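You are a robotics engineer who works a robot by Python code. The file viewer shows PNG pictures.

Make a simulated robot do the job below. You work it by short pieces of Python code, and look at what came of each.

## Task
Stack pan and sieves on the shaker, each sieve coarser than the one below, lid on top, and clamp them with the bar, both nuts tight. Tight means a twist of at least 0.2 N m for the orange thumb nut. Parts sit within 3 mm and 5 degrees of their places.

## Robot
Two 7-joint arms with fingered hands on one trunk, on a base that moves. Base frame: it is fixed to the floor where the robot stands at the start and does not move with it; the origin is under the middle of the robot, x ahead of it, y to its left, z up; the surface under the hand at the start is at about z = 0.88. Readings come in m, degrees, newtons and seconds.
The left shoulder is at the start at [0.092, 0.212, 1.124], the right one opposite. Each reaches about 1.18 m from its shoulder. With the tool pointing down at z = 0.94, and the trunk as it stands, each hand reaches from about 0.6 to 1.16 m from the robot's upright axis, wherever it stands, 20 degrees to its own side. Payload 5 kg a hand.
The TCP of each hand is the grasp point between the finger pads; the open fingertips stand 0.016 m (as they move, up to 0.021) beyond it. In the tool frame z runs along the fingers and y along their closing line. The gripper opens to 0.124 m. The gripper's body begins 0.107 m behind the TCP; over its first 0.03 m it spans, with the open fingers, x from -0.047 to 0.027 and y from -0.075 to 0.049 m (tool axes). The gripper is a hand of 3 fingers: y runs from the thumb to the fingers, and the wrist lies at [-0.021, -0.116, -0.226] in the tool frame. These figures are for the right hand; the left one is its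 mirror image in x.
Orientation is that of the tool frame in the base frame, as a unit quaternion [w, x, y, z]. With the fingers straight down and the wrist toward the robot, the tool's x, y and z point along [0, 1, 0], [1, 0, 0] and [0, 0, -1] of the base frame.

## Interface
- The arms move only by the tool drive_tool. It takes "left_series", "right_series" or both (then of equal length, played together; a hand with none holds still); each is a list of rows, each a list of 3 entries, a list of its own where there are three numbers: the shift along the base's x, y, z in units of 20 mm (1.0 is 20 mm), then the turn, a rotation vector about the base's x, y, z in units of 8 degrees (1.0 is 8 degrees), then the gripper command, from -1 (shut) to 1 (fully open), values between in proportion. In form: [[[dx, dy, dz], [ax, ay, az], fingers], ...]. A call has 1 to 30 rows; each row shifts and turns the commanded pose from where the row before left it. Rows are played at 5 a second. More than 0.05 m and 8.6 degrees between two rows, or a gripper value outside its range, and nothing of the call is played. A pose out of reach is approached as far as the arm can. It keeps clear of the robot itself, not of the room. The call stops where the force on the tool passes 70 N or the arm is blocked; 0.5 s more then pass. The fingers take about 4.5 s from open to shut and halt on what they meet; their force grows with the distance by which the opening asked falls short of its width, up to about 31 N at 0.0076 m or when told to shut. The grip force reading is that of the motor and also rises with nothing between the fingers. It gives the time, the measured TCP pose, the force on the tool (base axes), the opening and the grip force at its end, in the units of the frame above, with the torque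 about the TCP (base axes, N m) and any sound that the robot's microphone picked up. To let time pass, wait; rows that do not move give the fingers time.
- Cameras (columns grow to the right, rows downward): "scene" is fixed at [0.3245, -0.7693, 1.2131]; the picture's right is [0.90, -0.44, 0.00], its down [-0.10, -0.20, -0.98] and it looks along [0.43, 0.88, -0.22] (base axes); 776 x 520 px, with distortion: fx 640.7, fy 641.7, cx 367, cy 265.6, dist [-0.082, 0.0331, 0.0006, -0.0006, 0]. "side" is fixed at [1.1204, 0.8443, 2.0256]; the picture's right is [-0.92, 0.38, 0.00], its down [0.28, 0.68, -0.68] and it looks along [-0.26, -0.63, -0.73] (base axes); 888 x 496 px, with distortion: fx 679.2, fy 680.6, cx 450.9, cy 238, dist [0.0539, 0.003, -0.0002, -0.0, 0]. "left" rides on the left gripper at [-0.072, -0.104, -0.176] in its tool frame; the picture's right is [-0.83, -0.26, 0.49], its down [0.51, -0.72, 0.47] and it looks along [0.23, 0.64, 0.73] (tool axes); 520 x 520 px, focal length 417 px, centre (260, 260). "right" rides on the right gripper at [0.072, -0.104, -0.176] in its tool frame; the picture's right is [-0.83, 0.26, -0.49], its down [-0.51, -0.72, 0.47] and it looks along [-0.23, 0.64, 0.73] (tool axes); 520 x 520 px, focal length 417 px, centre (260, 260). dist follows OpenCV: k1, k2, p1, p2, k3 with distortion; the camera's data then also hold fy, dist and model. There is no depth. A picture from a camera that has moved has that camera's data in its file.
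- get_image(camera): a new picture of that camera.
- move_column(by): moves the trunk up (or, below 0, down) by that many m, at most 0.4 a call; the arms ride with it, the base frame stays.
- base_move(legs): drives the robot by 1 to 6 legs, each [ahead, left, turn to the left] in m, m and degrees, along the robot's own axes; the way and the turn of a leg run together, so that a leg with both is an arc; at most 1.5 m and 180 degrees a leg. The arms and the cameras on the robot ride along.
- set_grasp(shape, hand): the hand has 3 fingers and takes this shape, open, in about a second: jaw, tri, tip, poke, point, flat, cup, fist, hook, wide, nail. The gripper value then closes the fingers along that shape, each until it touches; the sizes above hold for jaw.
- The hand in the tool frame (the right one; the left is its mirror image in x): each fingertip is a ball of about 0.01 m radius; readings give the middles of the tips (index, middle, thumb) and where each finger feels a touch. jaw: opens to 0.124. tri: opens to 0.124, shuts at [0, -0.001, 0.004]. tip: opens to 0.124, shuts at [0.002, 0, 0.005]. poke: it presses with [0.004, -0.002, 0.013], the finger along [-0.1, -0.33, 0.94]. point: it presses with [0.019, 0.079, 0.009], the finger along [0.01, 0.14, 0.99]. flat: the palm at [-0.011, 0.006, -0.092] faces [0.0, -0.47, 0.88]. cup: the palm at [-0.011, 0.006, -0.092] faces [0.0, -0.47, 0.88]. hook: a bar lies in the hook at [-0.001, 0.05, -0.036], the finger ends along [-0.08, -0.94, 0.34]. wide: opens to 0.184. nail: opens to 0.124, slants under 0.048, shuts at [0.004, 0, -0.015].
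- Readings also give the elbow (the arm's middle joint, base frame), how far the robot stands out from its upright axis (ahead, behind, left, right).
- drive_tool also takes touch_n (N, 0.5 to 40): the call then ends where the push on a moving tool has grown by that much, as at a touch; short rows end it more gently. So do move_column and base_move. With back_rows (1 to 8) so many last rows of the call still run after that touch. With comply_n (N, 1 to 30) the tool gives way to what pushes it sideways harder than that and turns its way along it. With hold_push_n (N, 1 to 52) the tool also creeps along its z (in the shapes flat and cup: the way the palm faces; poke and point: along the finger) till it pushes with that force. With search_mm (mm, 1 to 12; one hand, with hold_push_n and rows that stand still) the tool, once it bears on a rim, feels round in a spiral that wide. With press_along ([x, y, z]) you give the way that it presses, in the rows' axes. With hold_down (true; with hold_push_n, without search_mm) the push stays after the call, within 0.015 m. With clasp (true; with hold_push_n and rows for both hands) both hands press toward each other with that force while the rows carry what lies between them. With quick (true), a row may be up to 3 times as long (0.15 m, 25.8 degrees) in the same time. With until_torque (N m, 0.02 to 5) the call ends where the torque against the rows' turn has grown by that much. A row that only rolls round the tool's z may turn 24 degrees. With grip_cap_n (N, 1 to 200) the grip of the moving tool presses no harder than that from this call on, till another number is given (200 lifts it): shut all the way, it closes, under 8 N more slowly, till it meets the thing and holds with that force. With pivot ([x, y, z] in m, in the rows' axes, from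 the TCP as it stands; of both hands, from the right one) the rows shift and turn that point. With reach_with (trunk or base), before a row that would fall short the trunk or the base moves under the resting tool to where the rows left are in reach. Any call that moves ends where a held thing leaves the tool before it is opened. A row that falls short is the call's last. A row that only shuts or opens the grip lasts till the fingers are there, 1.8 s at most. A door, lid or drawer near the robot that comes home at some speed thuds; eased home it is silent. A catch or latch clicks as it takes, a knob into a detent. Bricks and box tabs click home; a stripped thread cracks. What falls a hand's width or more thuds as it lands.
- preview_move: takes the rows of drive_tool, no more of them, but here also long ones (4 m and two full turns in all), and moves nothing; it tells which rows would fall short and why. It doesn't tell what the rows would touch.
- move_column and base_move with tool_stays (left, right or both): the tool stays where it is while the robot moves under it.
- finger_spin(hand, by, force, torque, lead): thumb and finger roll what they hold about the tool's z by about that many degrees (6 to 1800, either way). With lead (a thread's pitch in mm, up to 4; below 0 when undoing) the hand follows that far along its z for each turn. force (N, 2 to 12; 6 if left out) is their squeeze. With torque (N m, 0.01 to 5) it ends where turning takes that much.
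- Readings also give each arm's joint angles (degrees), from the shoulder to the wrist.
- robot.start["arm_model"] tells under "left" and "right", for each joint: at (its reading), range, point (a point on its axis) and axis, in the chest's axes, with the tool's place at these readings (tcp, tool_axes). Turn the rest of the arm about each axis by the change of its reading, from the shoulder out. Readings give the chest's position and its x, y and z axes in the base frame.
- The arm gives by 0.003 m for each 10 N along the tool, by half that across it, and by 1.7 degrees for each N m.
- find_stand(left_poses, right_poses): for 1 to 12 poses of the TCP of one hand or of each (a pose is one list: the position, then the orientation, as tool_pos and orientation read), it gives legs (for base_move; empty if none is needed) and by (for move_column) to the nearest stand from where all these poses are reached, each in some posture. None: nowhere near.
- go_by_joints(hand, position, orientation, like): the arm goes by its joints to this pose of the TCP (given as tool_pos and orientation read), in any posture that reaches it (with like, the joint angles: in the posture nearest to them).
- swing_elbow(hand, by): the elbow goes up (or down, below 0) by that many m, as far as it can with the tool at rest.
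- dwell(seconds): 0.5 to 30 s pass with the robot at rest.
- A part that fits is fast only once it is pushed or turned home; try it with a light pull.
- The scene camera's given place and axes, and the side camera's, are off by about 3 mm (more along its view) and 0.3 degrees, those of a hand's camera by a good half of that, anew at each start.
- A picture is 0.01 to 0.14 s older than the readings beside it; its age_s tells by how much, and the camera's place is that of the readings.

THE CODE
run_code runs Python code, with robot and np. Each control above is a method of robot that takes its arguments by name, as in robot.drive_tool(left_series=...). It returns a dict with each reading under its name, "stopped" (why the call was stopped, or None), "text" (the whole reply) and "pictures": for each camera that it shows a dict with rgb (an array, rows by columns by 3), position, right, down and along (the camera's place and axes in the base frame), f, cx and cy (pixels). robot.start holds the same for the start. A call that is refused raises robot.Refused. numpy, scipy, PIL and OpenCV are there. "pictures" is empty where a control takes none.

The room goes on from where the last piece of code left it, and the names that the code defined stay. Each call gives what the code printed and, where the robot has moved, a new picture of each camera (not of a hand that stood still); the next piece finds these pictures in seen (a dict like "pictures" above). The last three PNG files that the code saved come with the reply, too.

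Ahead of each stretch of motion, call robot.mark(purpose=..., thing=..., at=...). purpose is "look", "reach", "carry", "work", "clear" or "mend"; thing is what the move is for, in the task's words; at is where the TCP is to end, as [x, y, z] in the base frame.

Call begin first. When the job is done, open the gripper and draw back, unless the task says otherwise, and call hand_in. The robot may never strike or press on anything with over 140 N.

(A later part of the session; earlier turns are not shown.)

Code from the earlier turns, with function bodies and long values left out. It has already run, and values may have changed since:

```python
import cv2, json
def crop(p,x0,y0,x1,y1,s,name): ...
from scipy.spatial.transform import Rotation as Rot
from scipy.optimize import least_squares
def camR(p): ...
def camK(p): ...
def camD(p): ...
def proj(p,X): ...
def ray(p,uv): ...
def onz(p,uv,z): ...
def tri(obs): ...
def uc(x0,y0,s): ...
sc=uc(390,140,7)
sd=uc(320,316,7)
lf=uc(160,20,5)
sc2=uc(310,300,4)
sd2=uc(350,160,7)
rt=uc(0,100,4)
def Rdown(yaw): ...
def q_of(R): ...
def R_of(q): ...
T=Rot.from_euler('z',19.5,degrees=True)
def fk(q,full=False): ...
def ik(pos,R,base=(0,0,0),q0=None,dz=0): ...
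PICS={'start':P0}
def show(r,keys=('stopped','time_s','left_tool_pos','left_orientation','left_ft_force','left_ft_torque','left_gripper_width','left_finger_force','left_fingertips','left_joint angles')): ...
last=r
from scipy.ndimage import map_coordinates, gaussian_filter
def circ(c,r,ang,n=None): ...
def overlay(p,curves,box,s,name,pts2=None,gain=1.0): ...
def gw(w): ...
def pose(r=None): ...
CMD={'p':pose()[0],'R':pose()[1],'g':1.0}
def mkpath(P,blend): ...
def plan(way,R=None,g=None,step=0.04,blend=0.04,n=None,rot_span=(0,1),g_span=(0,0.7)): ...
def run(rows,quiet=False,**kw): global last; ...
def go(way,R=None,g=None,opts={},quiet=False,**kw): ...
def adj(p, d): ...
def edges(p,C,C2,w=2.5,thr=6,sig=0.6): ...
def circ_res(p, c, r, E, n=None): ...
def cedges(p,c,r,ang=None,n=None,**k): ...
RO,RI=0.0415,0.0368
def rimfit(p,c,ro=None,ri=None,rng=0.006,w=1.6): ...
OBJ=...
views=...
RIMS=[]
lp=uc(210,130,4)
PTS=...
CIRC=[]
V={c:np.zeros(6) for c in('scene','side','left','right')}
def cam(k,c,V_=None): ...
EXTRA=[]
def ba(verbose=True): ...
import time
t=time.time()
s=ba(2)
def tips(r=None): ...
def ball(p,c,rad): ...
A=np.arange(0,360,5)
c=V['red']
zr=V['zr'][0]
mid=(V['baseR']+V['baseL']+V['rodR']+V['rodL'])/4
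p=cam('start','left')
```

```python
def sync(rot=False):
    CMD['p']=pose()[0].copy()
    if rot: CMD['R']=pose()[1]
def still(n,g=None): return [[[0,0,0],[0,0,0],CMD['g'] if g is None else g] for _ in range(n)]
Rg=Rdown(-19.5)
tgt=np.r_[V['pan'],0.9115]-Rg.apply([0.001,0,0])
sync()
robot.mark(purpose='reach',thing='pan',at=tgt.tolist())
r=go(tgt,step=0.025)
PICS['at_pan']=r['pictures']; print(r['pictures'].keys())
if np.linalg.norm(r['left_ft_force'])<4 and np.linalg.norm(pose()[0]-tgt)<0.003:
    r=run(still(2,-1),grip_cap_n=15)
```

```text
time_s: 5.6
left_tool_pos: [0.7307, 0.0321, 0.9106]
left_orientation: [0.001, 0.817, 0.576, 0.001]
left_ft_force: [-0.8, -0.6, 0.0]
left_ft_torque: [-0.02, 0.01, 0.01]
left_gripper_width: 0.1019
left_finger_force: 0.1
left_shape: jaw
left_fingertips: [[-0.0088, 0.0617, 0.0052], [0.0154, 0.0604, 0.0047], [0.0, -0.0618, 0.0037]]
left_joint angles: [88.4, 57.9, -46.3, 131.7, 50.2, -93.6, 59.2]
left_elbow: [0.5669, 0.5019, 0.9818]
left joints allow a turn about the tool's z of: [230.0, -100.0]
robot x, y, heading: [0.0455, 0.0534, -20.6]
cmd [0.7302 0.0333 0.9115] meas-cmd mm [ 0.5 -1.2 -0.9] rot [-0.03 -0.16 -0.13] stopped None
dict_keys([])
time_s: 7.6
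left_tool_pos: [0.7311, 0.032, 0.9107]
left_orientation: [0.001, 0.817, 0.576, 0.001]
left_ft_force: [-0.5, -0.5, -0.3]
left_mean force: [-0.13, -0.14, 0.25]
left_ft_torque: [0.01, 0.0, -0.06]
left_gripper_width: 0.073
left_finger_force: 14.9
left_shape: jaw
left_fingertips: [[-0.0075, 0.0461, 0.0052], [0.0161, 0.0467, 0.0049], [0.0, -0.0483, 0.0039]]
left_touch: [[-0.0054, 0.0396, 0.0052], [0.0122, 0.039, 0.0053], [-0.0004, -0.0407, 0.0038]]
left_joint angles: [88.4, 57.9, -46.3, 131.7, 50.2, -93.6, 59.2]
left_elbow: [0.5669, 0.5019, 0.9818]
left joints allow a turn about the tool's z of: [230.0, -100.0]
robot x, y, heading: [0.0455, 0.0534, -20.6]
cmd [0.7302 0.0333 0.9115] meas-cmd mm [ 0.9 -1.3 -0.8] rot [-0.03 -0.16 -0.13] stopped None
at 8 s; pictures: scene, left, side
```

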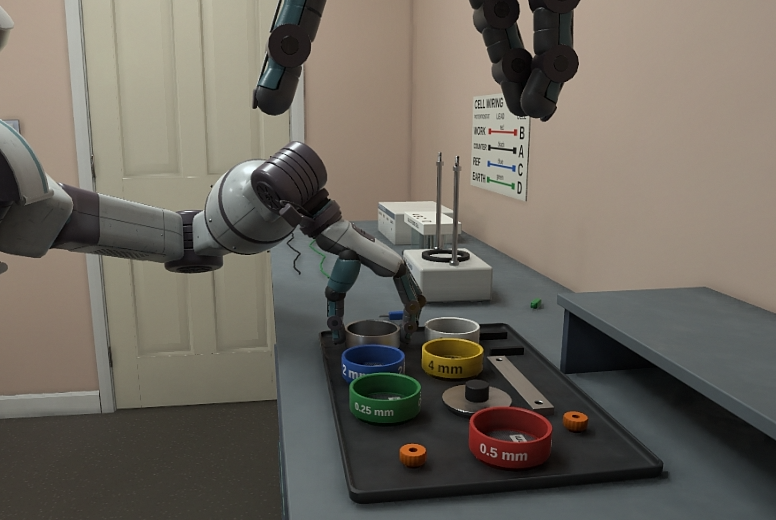

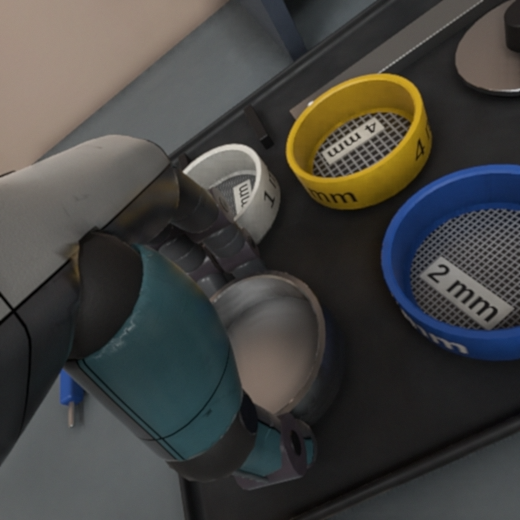

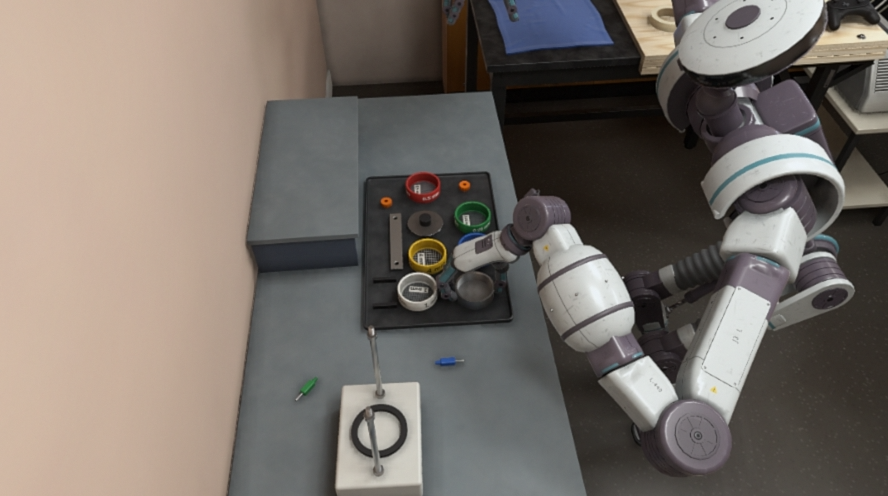

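```python
PICS['g_pan']=dict(seen); zr=V['zr'][0]; RO,RI=0.041,0.0367
for c_ in ('scene','side','left'):
    for o in ('white','yellow','blue','pan'):
        x,Eo,Ei,m=rimfit(cam('g_pan',c_),np.r_[V[o],zr],rng=0.006); print(c_,o,((x[:2]-V[o])*1000).round(1),x[2:],len(Eo),len(Ei),round(m,2))
        if c_=='left' and o in('yellow','blue'): CIRC+= [('g_pan','left',o,'zr','ro',Eo),('g_pan','left',o,'zr','ri',Ei)]
p=cam('g_pan','left'); overlay(p,[circ([*V[o],zr],rr,A) for o in('pan','white','yellow','blue') for rr in (RO,RI)]+[ball(p,c,.0085) for c in tips()],(160,60,520,500),3,'a.png',gain=1.8)
overlay(cam('g_pan','scene'),[],(310,240,500,370),7,'b.png',gain=1.8)
```

```text
scene white [ 2.3 -1.2] [0.041  0.0361] 75 68 0.21
scene yellow [-0.1  0.2] [0.0409 0.0364] 66 61 0.21
scene blue [0.1 0.3] [0.041  0.0365] 55 73 0.18
scene pan [-0.1 -0.6] [0.0402 0.0361] 58 90 0.17
side white [ 2.3 -4.4] [0.0395 0.039 ] 83 75 0.21
side yellow [ 0.2 -2.6] [0.0393 0.0389] 89 70 0.21
side blue [ 1.3 -2.7] [0.0388 0.0383] 38 44 0.14
side pan [-0.7  0.5] [0.041  0.0387] 69 36 0.19
left white [ 2.5 -2.2] [0.0413 0.0366] 54 47 0.36
left yellow [-0.1 -1. ] [0.0414 0.0368] 86 80 0.3
left blue [-0.9 -0.4] [0.0412 0.0365] 53 46 0.2
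left pan [-0.8 -0. ] [0.0411 0.0373] 43 22 0.19
at 8 s; pictures: a.png, b.png
```

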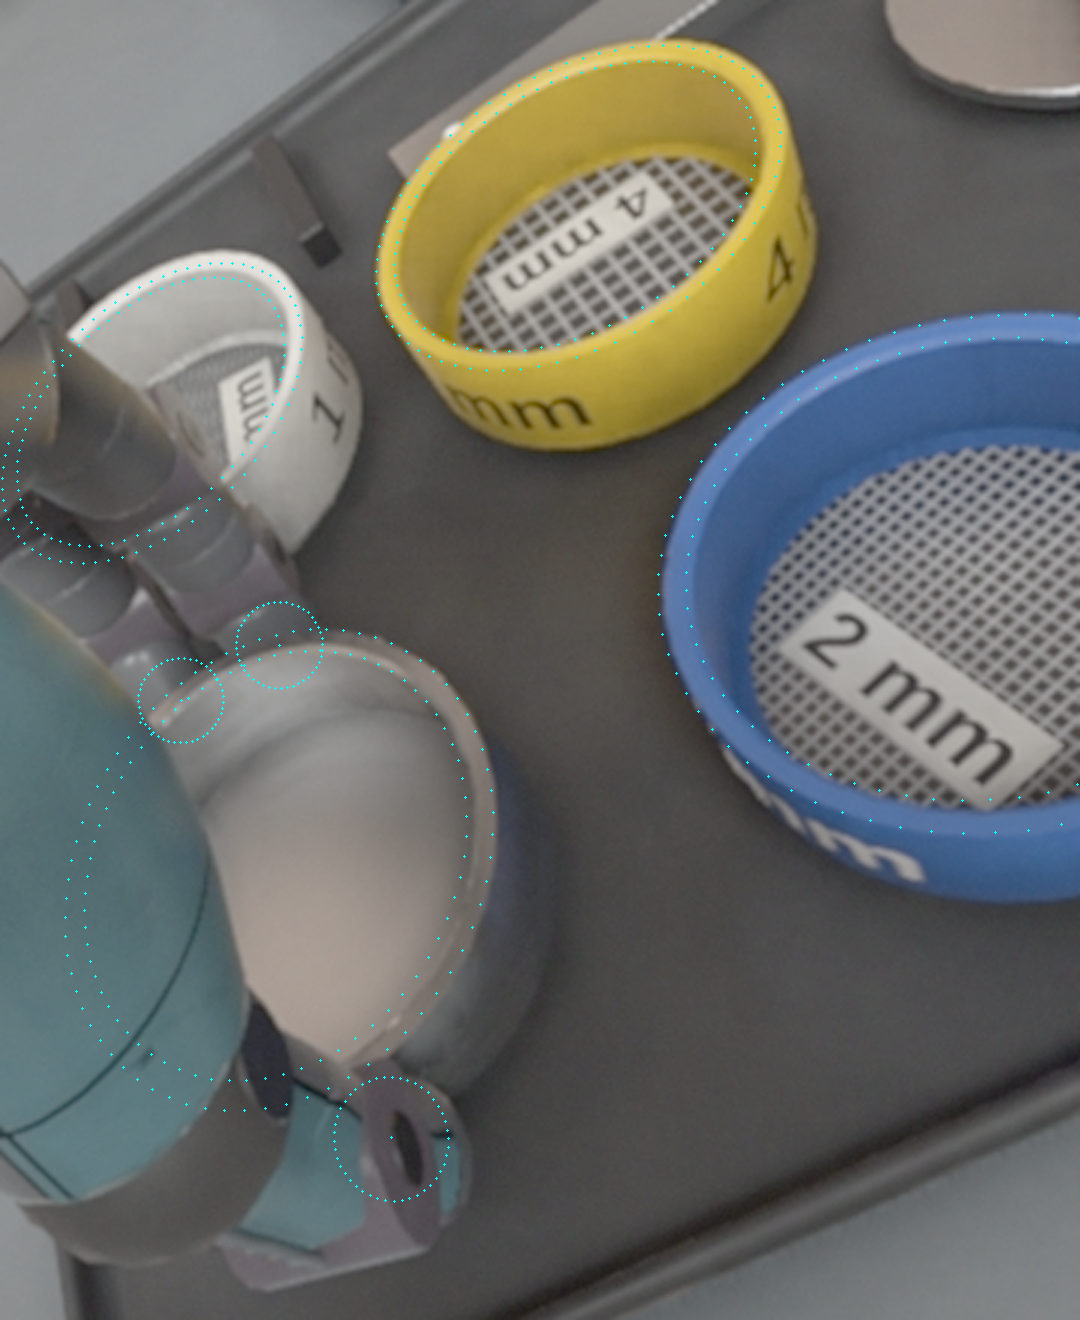

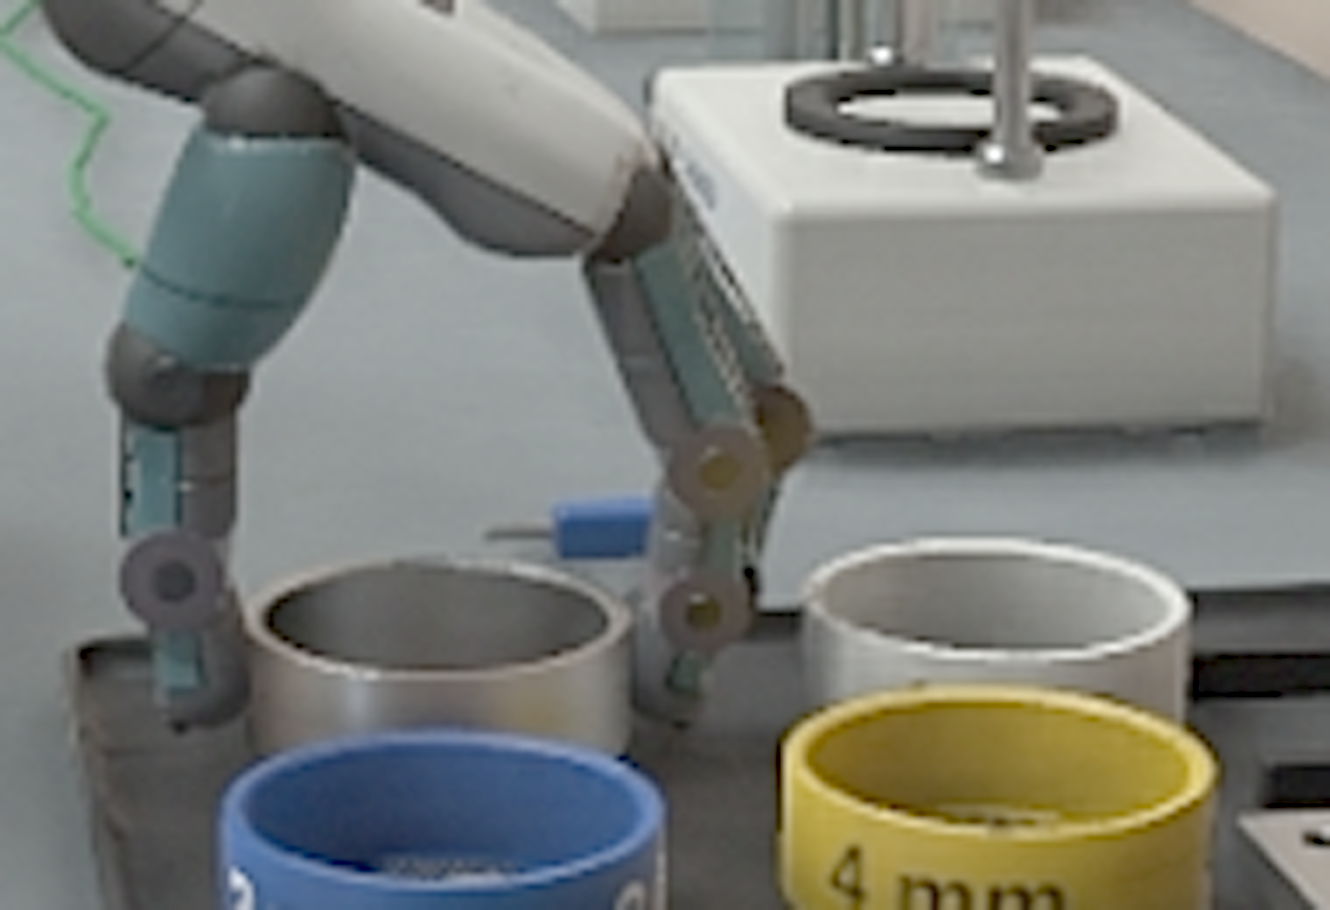

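```python
Ti=T.inv()
def W_(u,v,z): return Ti.apply([u,v,z])
seat=np.r_[mid[:2],0]; su,sv,_=T.apply(seat); print(su,sv, np.degrees(np.arctan2(*(V['rodL']-V['rodR'])[:2])))
off=np.array([0.0016,-0.002,0])
tgt=np.r_[seat[:2],0.994]-Rg.apply(off)
sync(); p0=CMD['p'].copy(); tu,tv,_=T.apply(tgt)
way=[p0+[0,0,0.09],W_(0.73,tv,1.01),tgt]
rows,*_=plan(way,Rg,blend=[0.045,0.07],step=0.035)
print(len(rows),robot.preview_move(left_series=rows)['text'])
robot.mark(purpose='carry',thing='pan',at=[*tgt[:2],0.977])
r=run(rows)
```

```text
0.8661605422258589 0.60881813387859 19.286566347940006
18 every row is in reach
left fingertips at the last pose, as now bent (base frame): [[1.061, 0.26, 0.99], [1.069, 0.283, 0.99], [0.976, 0.299, 0.991]]
time_s: 11.7
left_tool_pos: [1.0224, 0.2846, 0.9945]
left_orientation: [0.001, 0.817, 0.576, 0.0]
left_ft_force: [0.2, 0.2, -0.4]
left_ft_torque: [-0.01, 0.01, 0.01]
left_gripper_width: 0.0716
left_finger_force: 15.9
left_shape: jaw
left_fingertips: [[-0.0075, 0.0461, 0.0052], [0.0144, 0.0457, 0.0044], [0.0001, -0.0487, 0.0026]]
left_touch: [[-0.0053, 0.0396, 0.0043], [0.0122, 0.0384, 0.0045], [0.0012, -0.0414, 0.0024]]
left_joint angles: [96.8, 62.7, -37.3, 84.0, 65.6, -79.4, 11.7]
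left_elbow: [0.5601, 0.5304, 1.0379]
left joints allow a turn about the tool's z of: [100.0, -160.0]
robot x, y, heading: [0.0455, 0.0534, -20.6]
cmd [1.0211 0.2826 0.994 ] meas-cmd mm [1.3 2.  0.5] rot [-0.09 -0.07 -0.13] stopped None
at 12 s; pictures: scene, left, side
```

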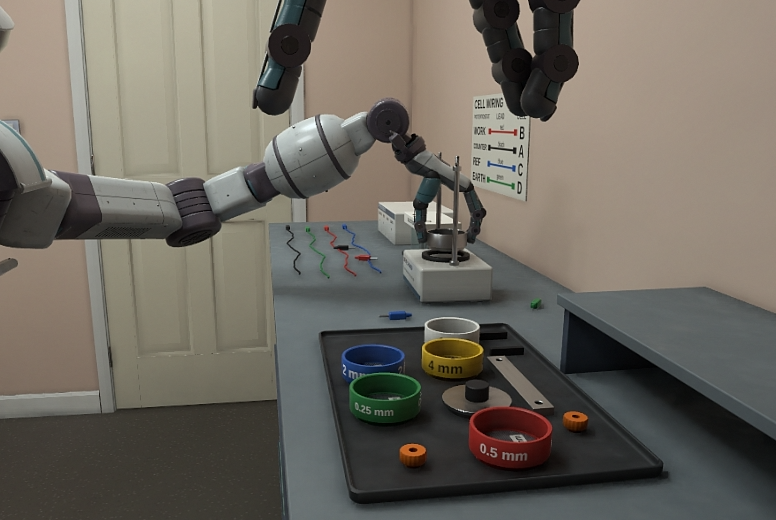

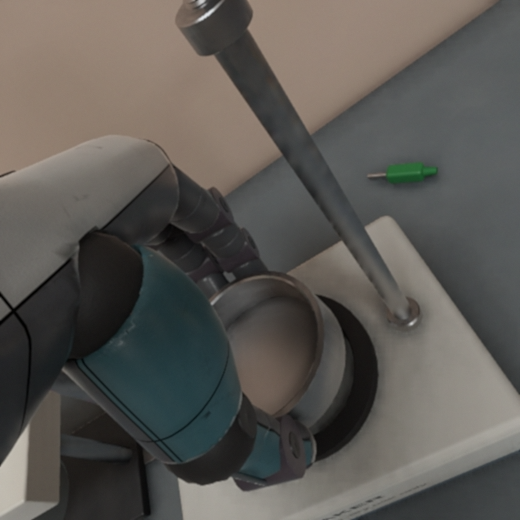

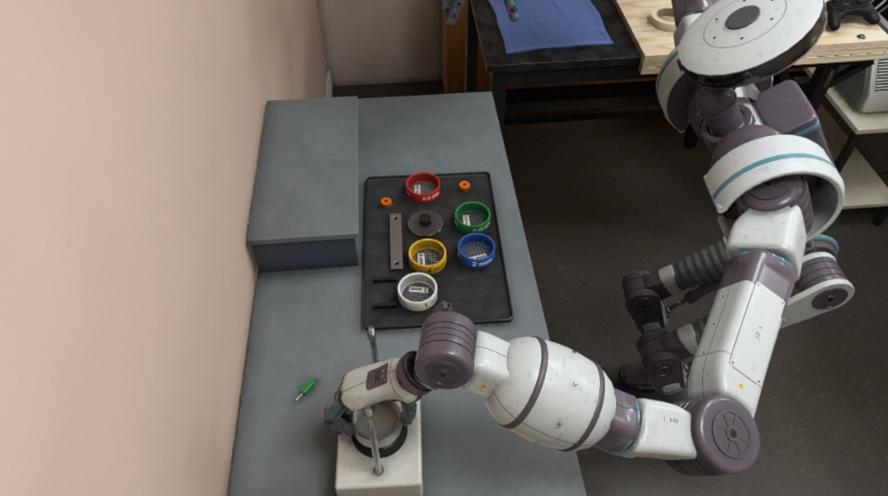

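```python
PICS['h_pan']=dict(seen)
p=cam('h_pan','left'); tp,tR=pose()
pc=tp+tR.apply([0.0016,-0.002,-0.0085]); print(pc)
x,Eo,Ei,m=rimfit(p,pc,rng=0.003); print(x,m,len(Eo),len(Ei))
cur=[circ(pc,RO,A),circ(pc,RI,A),circ(pc-[0,0,.026],RO,A),circ([*seat[:2],.959],.047,A),circ([*seat[:2],.953],.047,A),circ([*seat[:2],.959],.0367,A),circ([*V['baseR'][:2],.957],.009,A),circ([*V['rodR'][:2],1.136],.009,A)]
overlay(p,cur,(190,240,440,490),5,'a.png',gain=1.8)
overlay(cam('h_pan','side'),cur,(320,380,440,490),10,'b.png',gain=1.5)
overlay(cam('h_pan','scene'),cur,(400,200,500,280),12,'c.png',gain=1.5)
```

```text
[1.021  0.2868 1.003 ]
[1.0214 0.285  0.0403 0.0375] 0.20405433395490208 31 23
at 12 s; pictures: a.png, b.png, c.png
```

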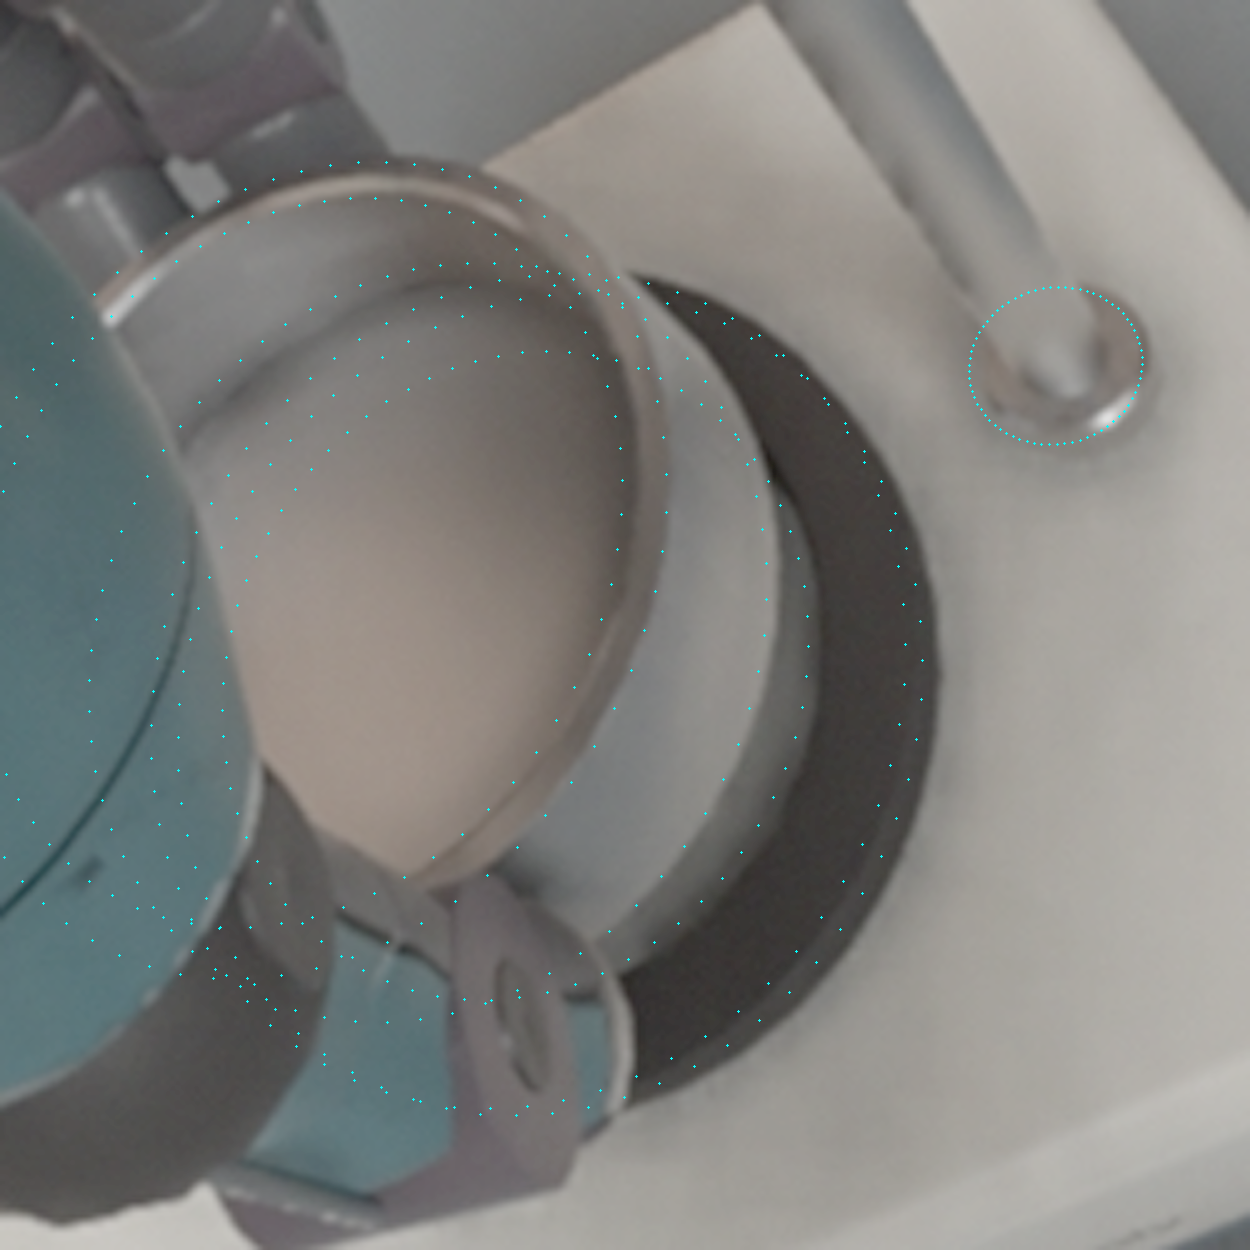

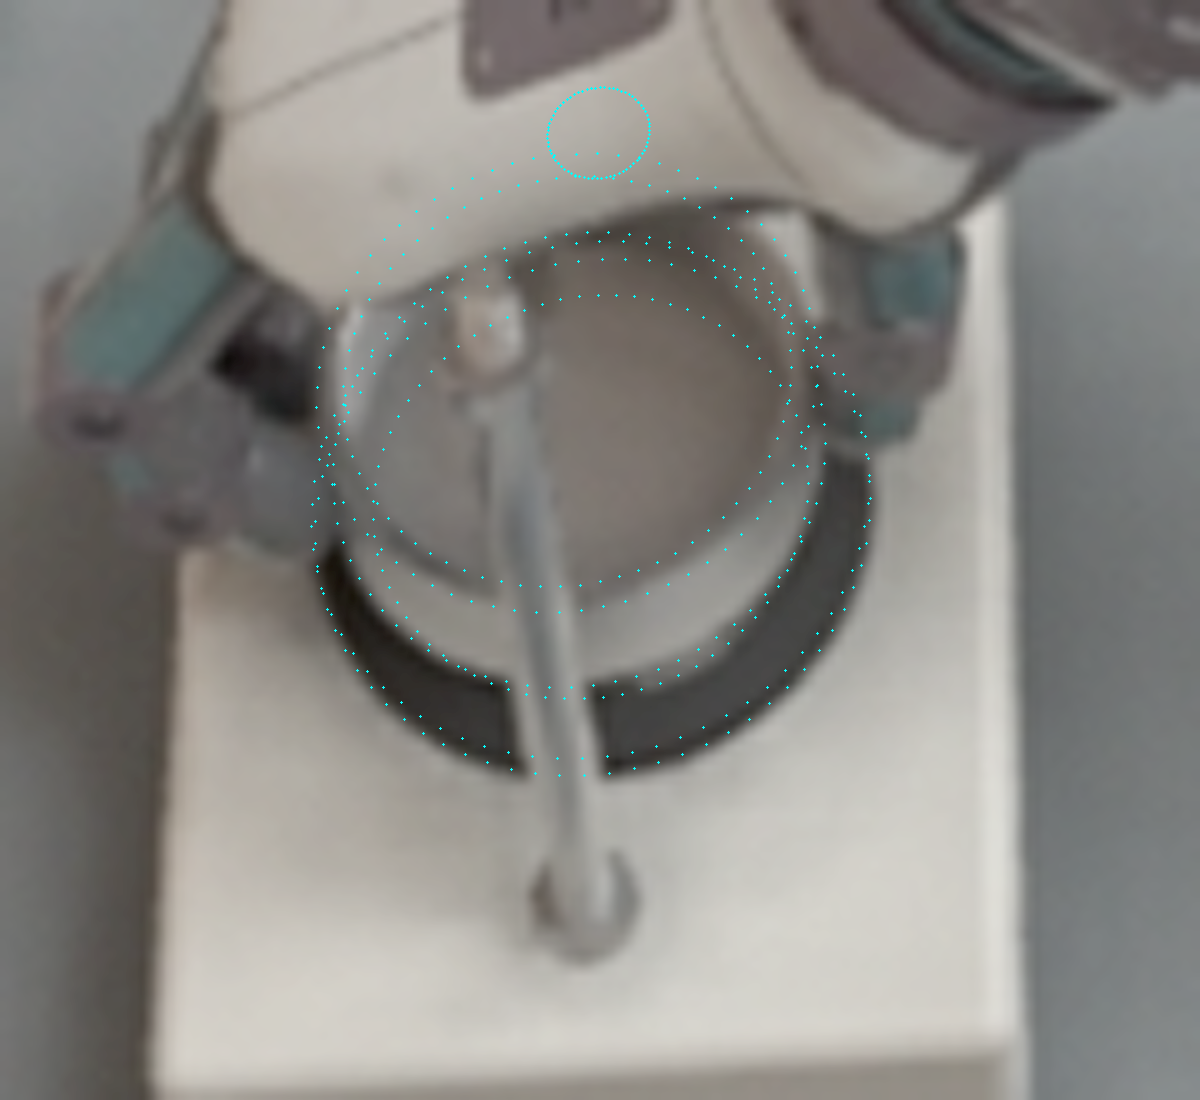

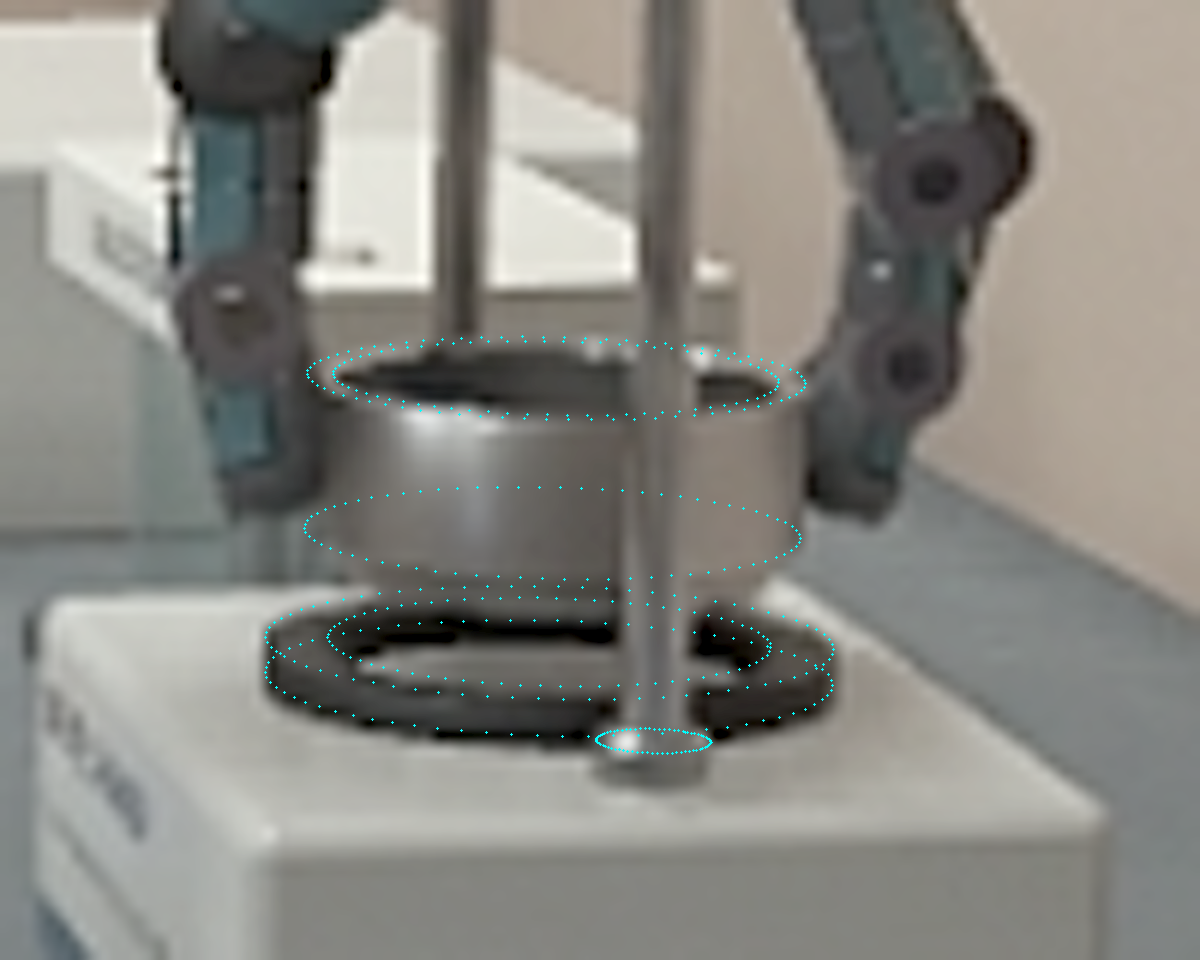

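```python
def fitset(p,c,specs,free_z=False,w=(4,2),tilt=False):
    # specs: (dz, radius, angles)
    x=np.r_[np.array(c,float),0,0]
    def cen(x,dz): return x[:3]+Rot.from_rotvec([x[3],x[4],0]).apply([0,0,dz])
    m=np.array([1,1,free_z,tilt,tilt],bool)
    for ww in w:
        Es=[cedges(p,cen(x,dz),rr,an,n=x[3:],w=ww,thr=4) for dz,rr,an in specs]
        def f(y):
            xx=x.copy(); xx[m]=y
            return np.concatenate([circ_res(p,cen(xx,dz),rr,E,xx[3:]) for (dz,rr,an),E in zip(specs,Es) if len(E)])
        s=least_squares(f,x[m],loss='cauchy',f_scale=0.4,x_scale=0.001); x[m]=s.x
    return x,np.concatenate(Es),np.median(np.abs(s.fun)).round(2)
ar=lambda a,b,d=3:np.arange(a,b,d)
xp,E1,m1=fitset(p,[1.0216,.2857,1.003],[(0,RO,ar(-180,0)),(-.0255,RO,ar(-185,-85))],w=(2.5,2))
xr,E2,m2=fitset(p,[1.0197,.284,.9585],[(0,.0475,ar(-80,-45)),(-.006,.0475,ar(-190,-90)),(0,.0367,ar(-185,-95))])
print(xp,m1,xr,m2)
overlay(p,[],(190,240,440,490),4,'a.png',np.r_[E1,E2],gain=1.8)
d=xr[:2]-xp[:2]; print(d)
```

```text
[1.0208 0.2855 1.003  0.     0.    ] 0.37 [1.0188 0.284  0.9585 0.     0.    ] 0.2
[-0.002  -0.0015]
at 12 s; pictures: a.png
```

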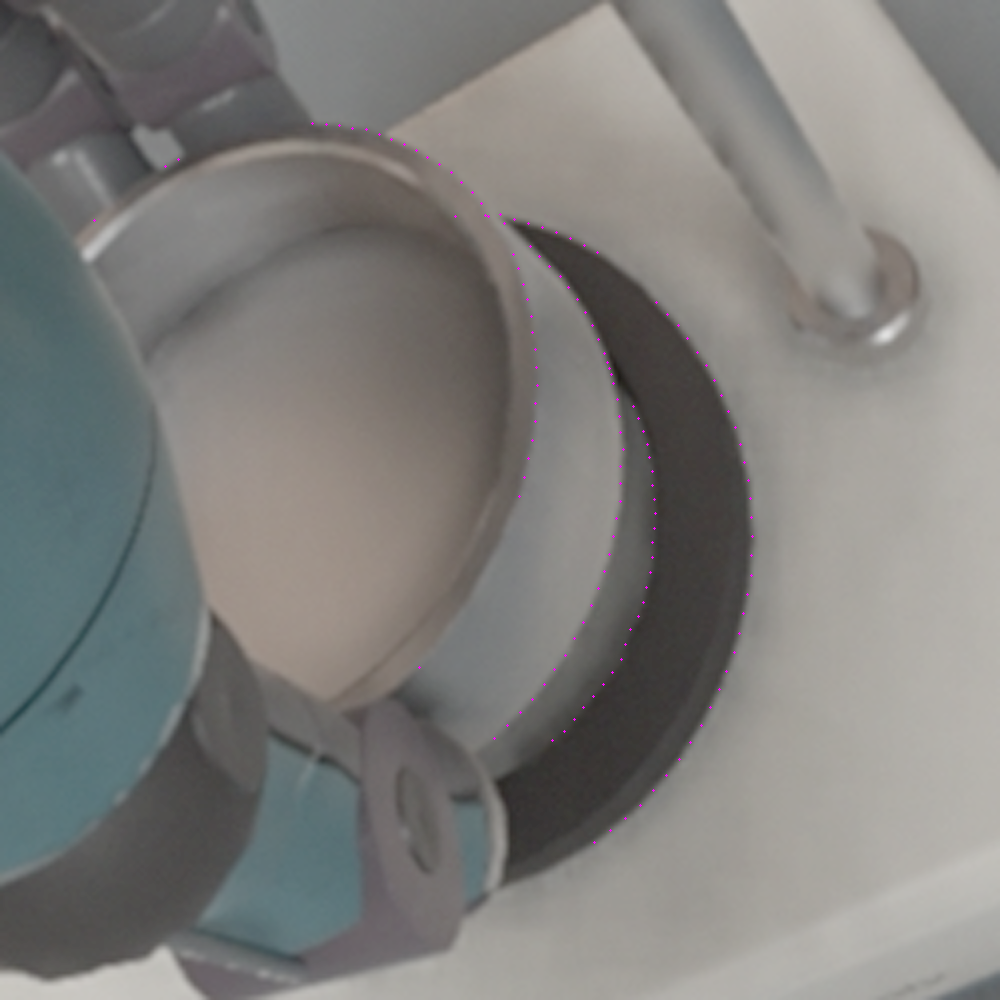

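```python
def rowsmm(ds,g=None,rots=None):
    return [[(np.array(d,float)/20).tolist(),([0,0,0] if rots is None or i>=len(rots) else (np.array(rots[i],float)/8).tolist()),CMD['g'] if g is None else g] for i,d in enumerate(ds)]
sync()
r=run(rowsmm([[-1.2,-1.0,-4],[-0.8,-0.6,-4],[0,0,-3],[0,0,-3],[0,0,-2],[0,0,-2],[0,0,-1.5],[0,0,-1.5],[0,0,-1.5]]),touch_n=4)
```

```text
time_s: 13.6
left_tool_pos: [1.0194, 0.2826, 0.9805]
left_orientation: [0.001, 0.817, 0.576, 0.0]
left_ft_force: [0.7, 1.7, 1.2]
left_ft_torque: [0.03, 0.03, -0.04]
left_gripper_width: 0.0717
left_finger_force: 15.6
left_shape: jaw
left_fingertips: [[-0.0075, 0.0461, 0.0052], [0.0144, 0.0457, 0.0044], [0.001, -0.0473, 0.0036]]
left_touch: [[-0.0064, 0.0403, 0.0052], [0.0119, 0.0389, 0.0048], [0.001, -0.04, 0.0031]]
left_joint angles: [95.0, 63.2, -37.1, 85.0, 65.4, -78.1, 12.4]
left_elbow: [0.5583, 0.5363, 1.0342]
left joints allow a turn about the tool's z of: [100.0, -160.0]
robot x, y, heading: [0.0455, 0.0534, -20.6]
stopped in row 7 (left hand): the force on the tool changed by as much as was asked; the commanded pose now lies on the row's line, as far along as the tool got
cmd [1.0204 0.283  0.972 ] meas-cmd mm [-1.  -0.4  8.5] rot [-0.09 -0.07 -0.13] stopped stopped in row 7 (left hand): the force on the tool changed by as much as was asked; the commanded pose now lies on the row's line, as far along as the tool got
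at 14 s; pictures: scene, left, side
```

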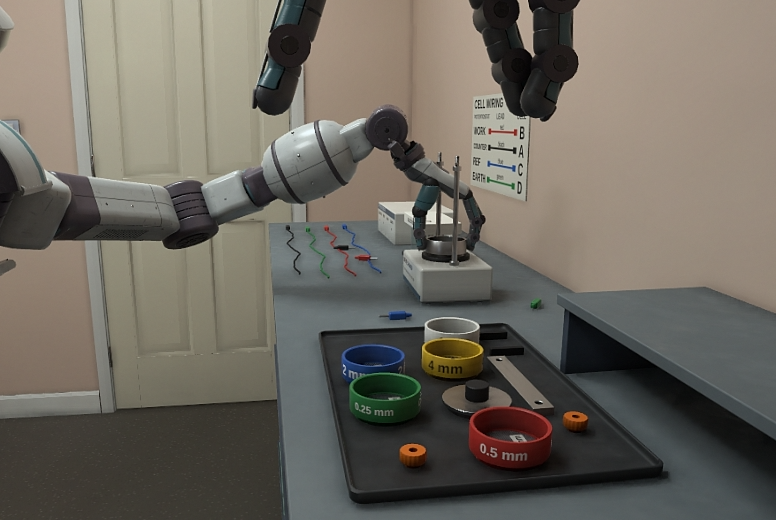

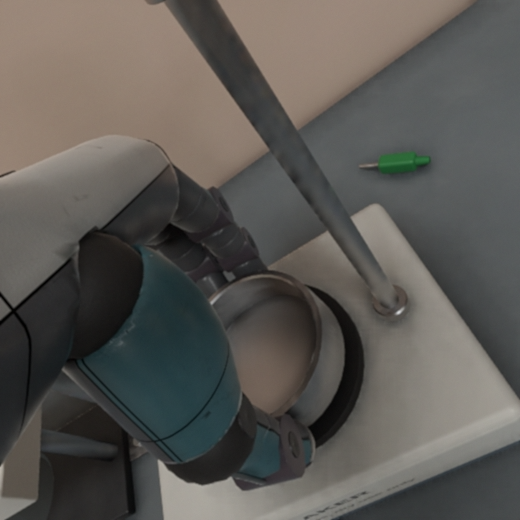

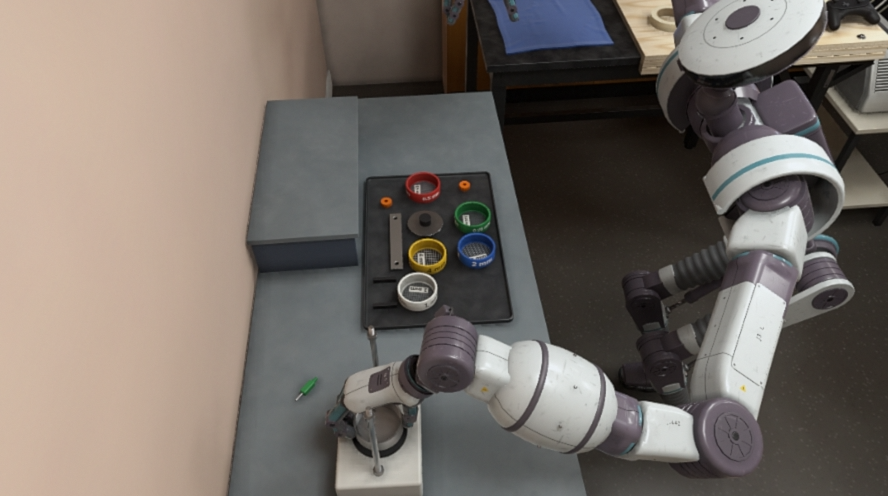

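```python
PICS['t_pan']=dict(seen)
p=cam('t_pan','left'); tp,tR=pose()
xp,E1,m1=fitset(p,[1.018,.284,.989],[(0,RO,ar(-180,0)),(-.0255,RO,ar(-185,-85))],w=(2.5,2))
xr,E2,m2=fitset(p,[1.019,.284,.9585],[(0,.0475,ar(-80,-55)),(-.006,.0475,ar(-190,-90))])
print(xp,m1,xr,m2)
pc=xp[:3]
cur=[circ(pc,RO,A),circ(pc-[0,0,.0255],RO,A),circ(xr[:3],.0475,A),circ(xr[:3]-[0,0,.006],.0475,A)]
overlay(p,cur,(190,240,440,490),4,'a.png',np.r_[E1,E2],gain=1.8)
overlay(cam('t_pan','side'),cur,(320,380,440,490),8,'b.png',gain=1.5)
overlay(cam('t_pan','scene'),[],(400,200,500,280),12,'c.png',gain=1.5)
```

```text
[1.0195 0.2842 0.989  0.     0.    ] 0.21 [1.0194 0.2848 0.9585 0.     0.    ] 0.1
at 14 s; pictures: a.png, b.png, c.png
```

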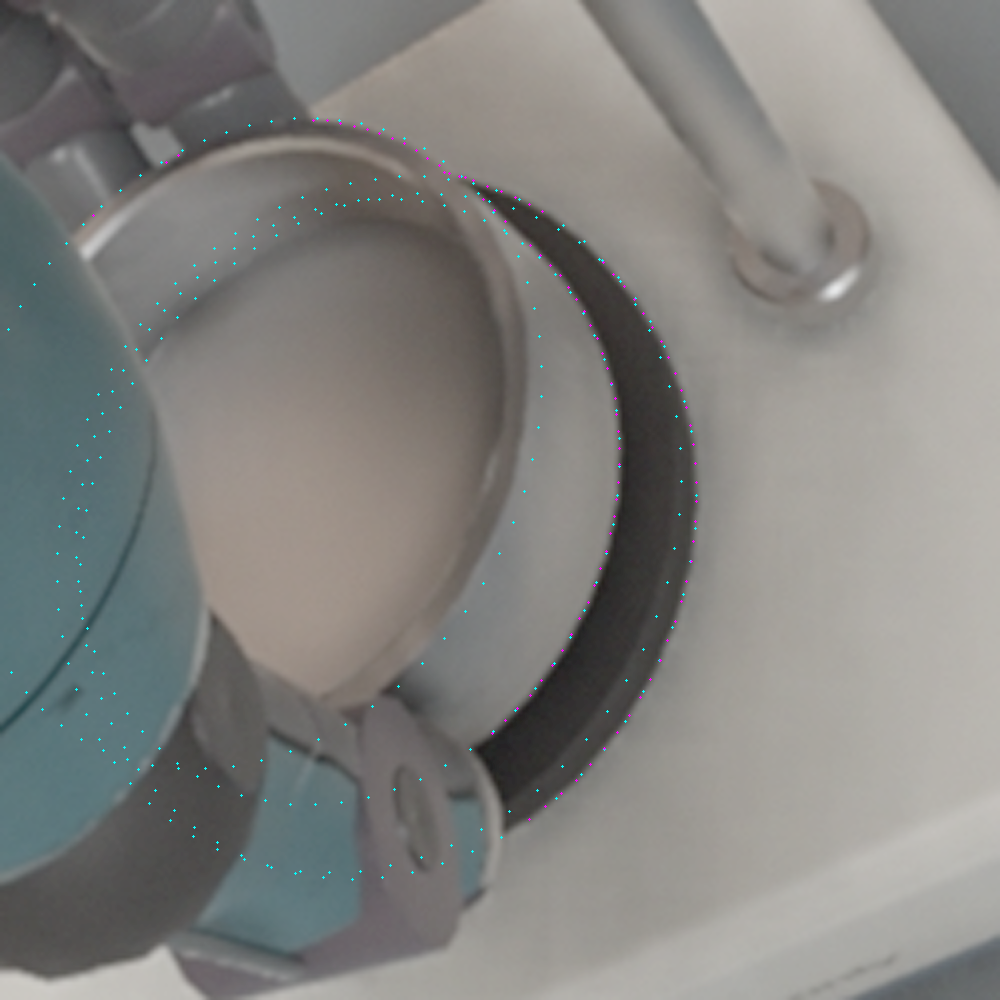

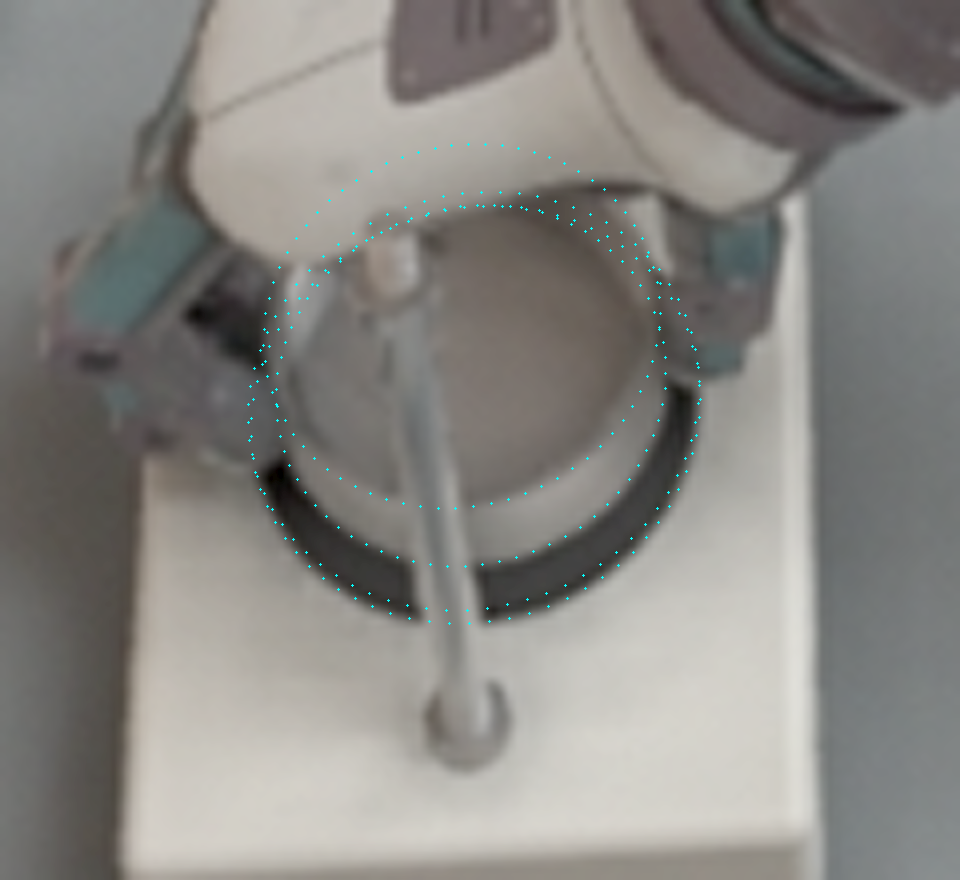

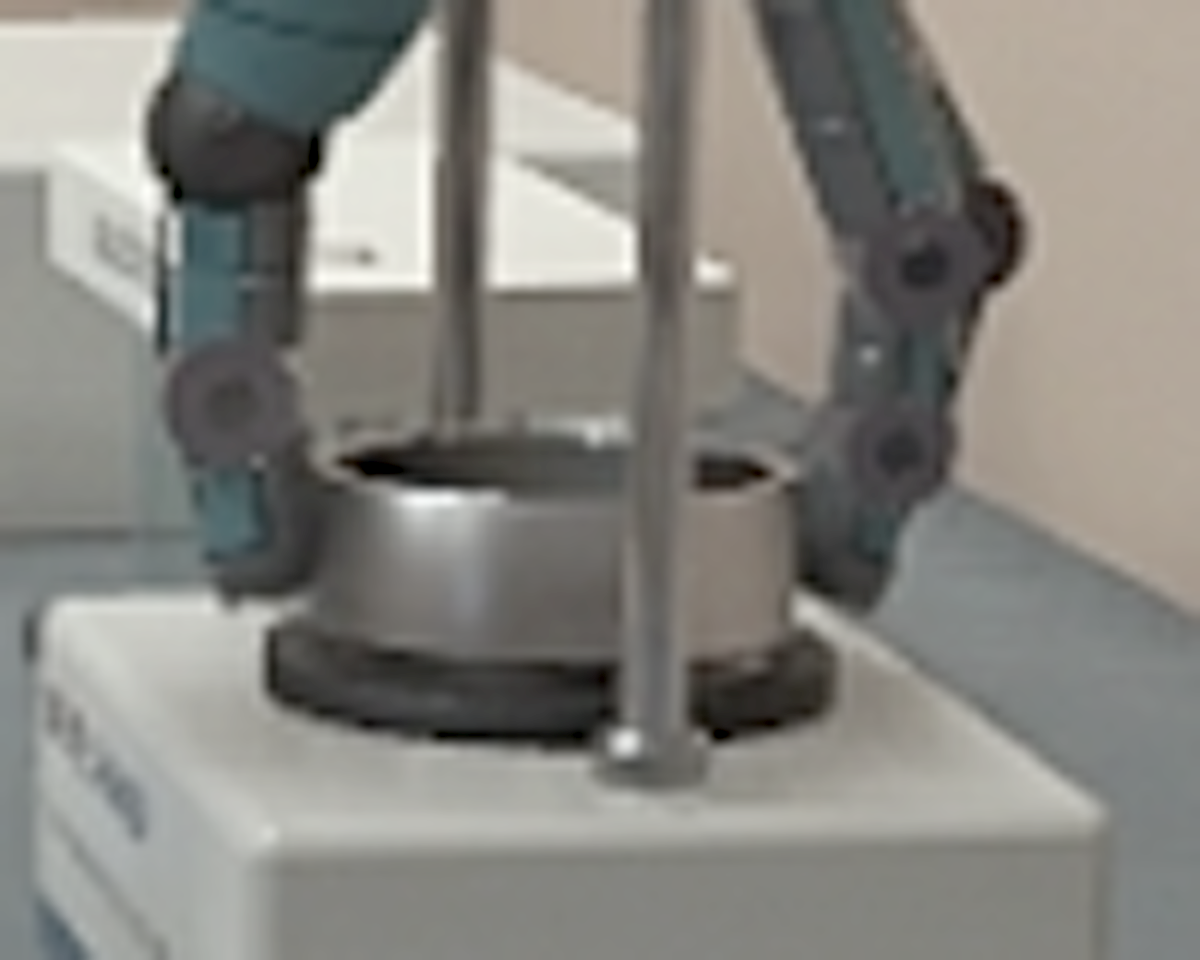

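```python
sync()
r=run(rowsmm([[0.6,1.1,-0.5],[0,0,-1.5],[0,0,-1.5],[0,0,-1.2],[0,0,-1],[0,0,-1],[0,0,-1]]),touch_n=6)
```

```text
time_s: 15.3
left_tool_pos: [1.0194, 0.2836, 0.9779]
left_orientation: [0.001, 0.817, 0.576, 0.0]
left_ft_force: [1.5, 0.4, 2.7]
left_ft_torque: [-0.01, 0.09, -0.02]
left_gripper_width: 0.0717
left_finger_force: 15.2
left_shape: jaw
left_fingertips: [[-0.0075, 0.0461, 0.0052], [0.0166, 0.0464, 0.005], [0.0004, -0.0473, 0.0031]]
left_touch: [[-0.006, 0.0402, 0.0046], [0.0115, 0.0392, 0.0048], [-0.0003, -0.0404, 0.003]]
left_joint angles: [94.9, 63.2, -37.0, 84.8, 65.4, -78.0, 12.2]
left_elbow: [0.5583, 0.5363, 1.0342]
left joints allow a turn about the tool's z of: [100.0, -160.0]
robot x, y, heading: [0.0455, 0.0534, -20.6]
stopped in row 6 (left hand): the force on the tool changed by as much as was asked; the commanded pose now lies on the row's line, as far along as the tool got
cmd [1.02   0.2837 0.9728] meas-cmd mm [-0.6 -0.1  5.1] rot [-0.09 -0.07 -0.13] stopped stopped in row 6 (left hand): the force on the tool changed by as much as was asked; the commanded pose now lies on the row's line, as far along as the tool got
at 15 s; pictures: scene, side
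```

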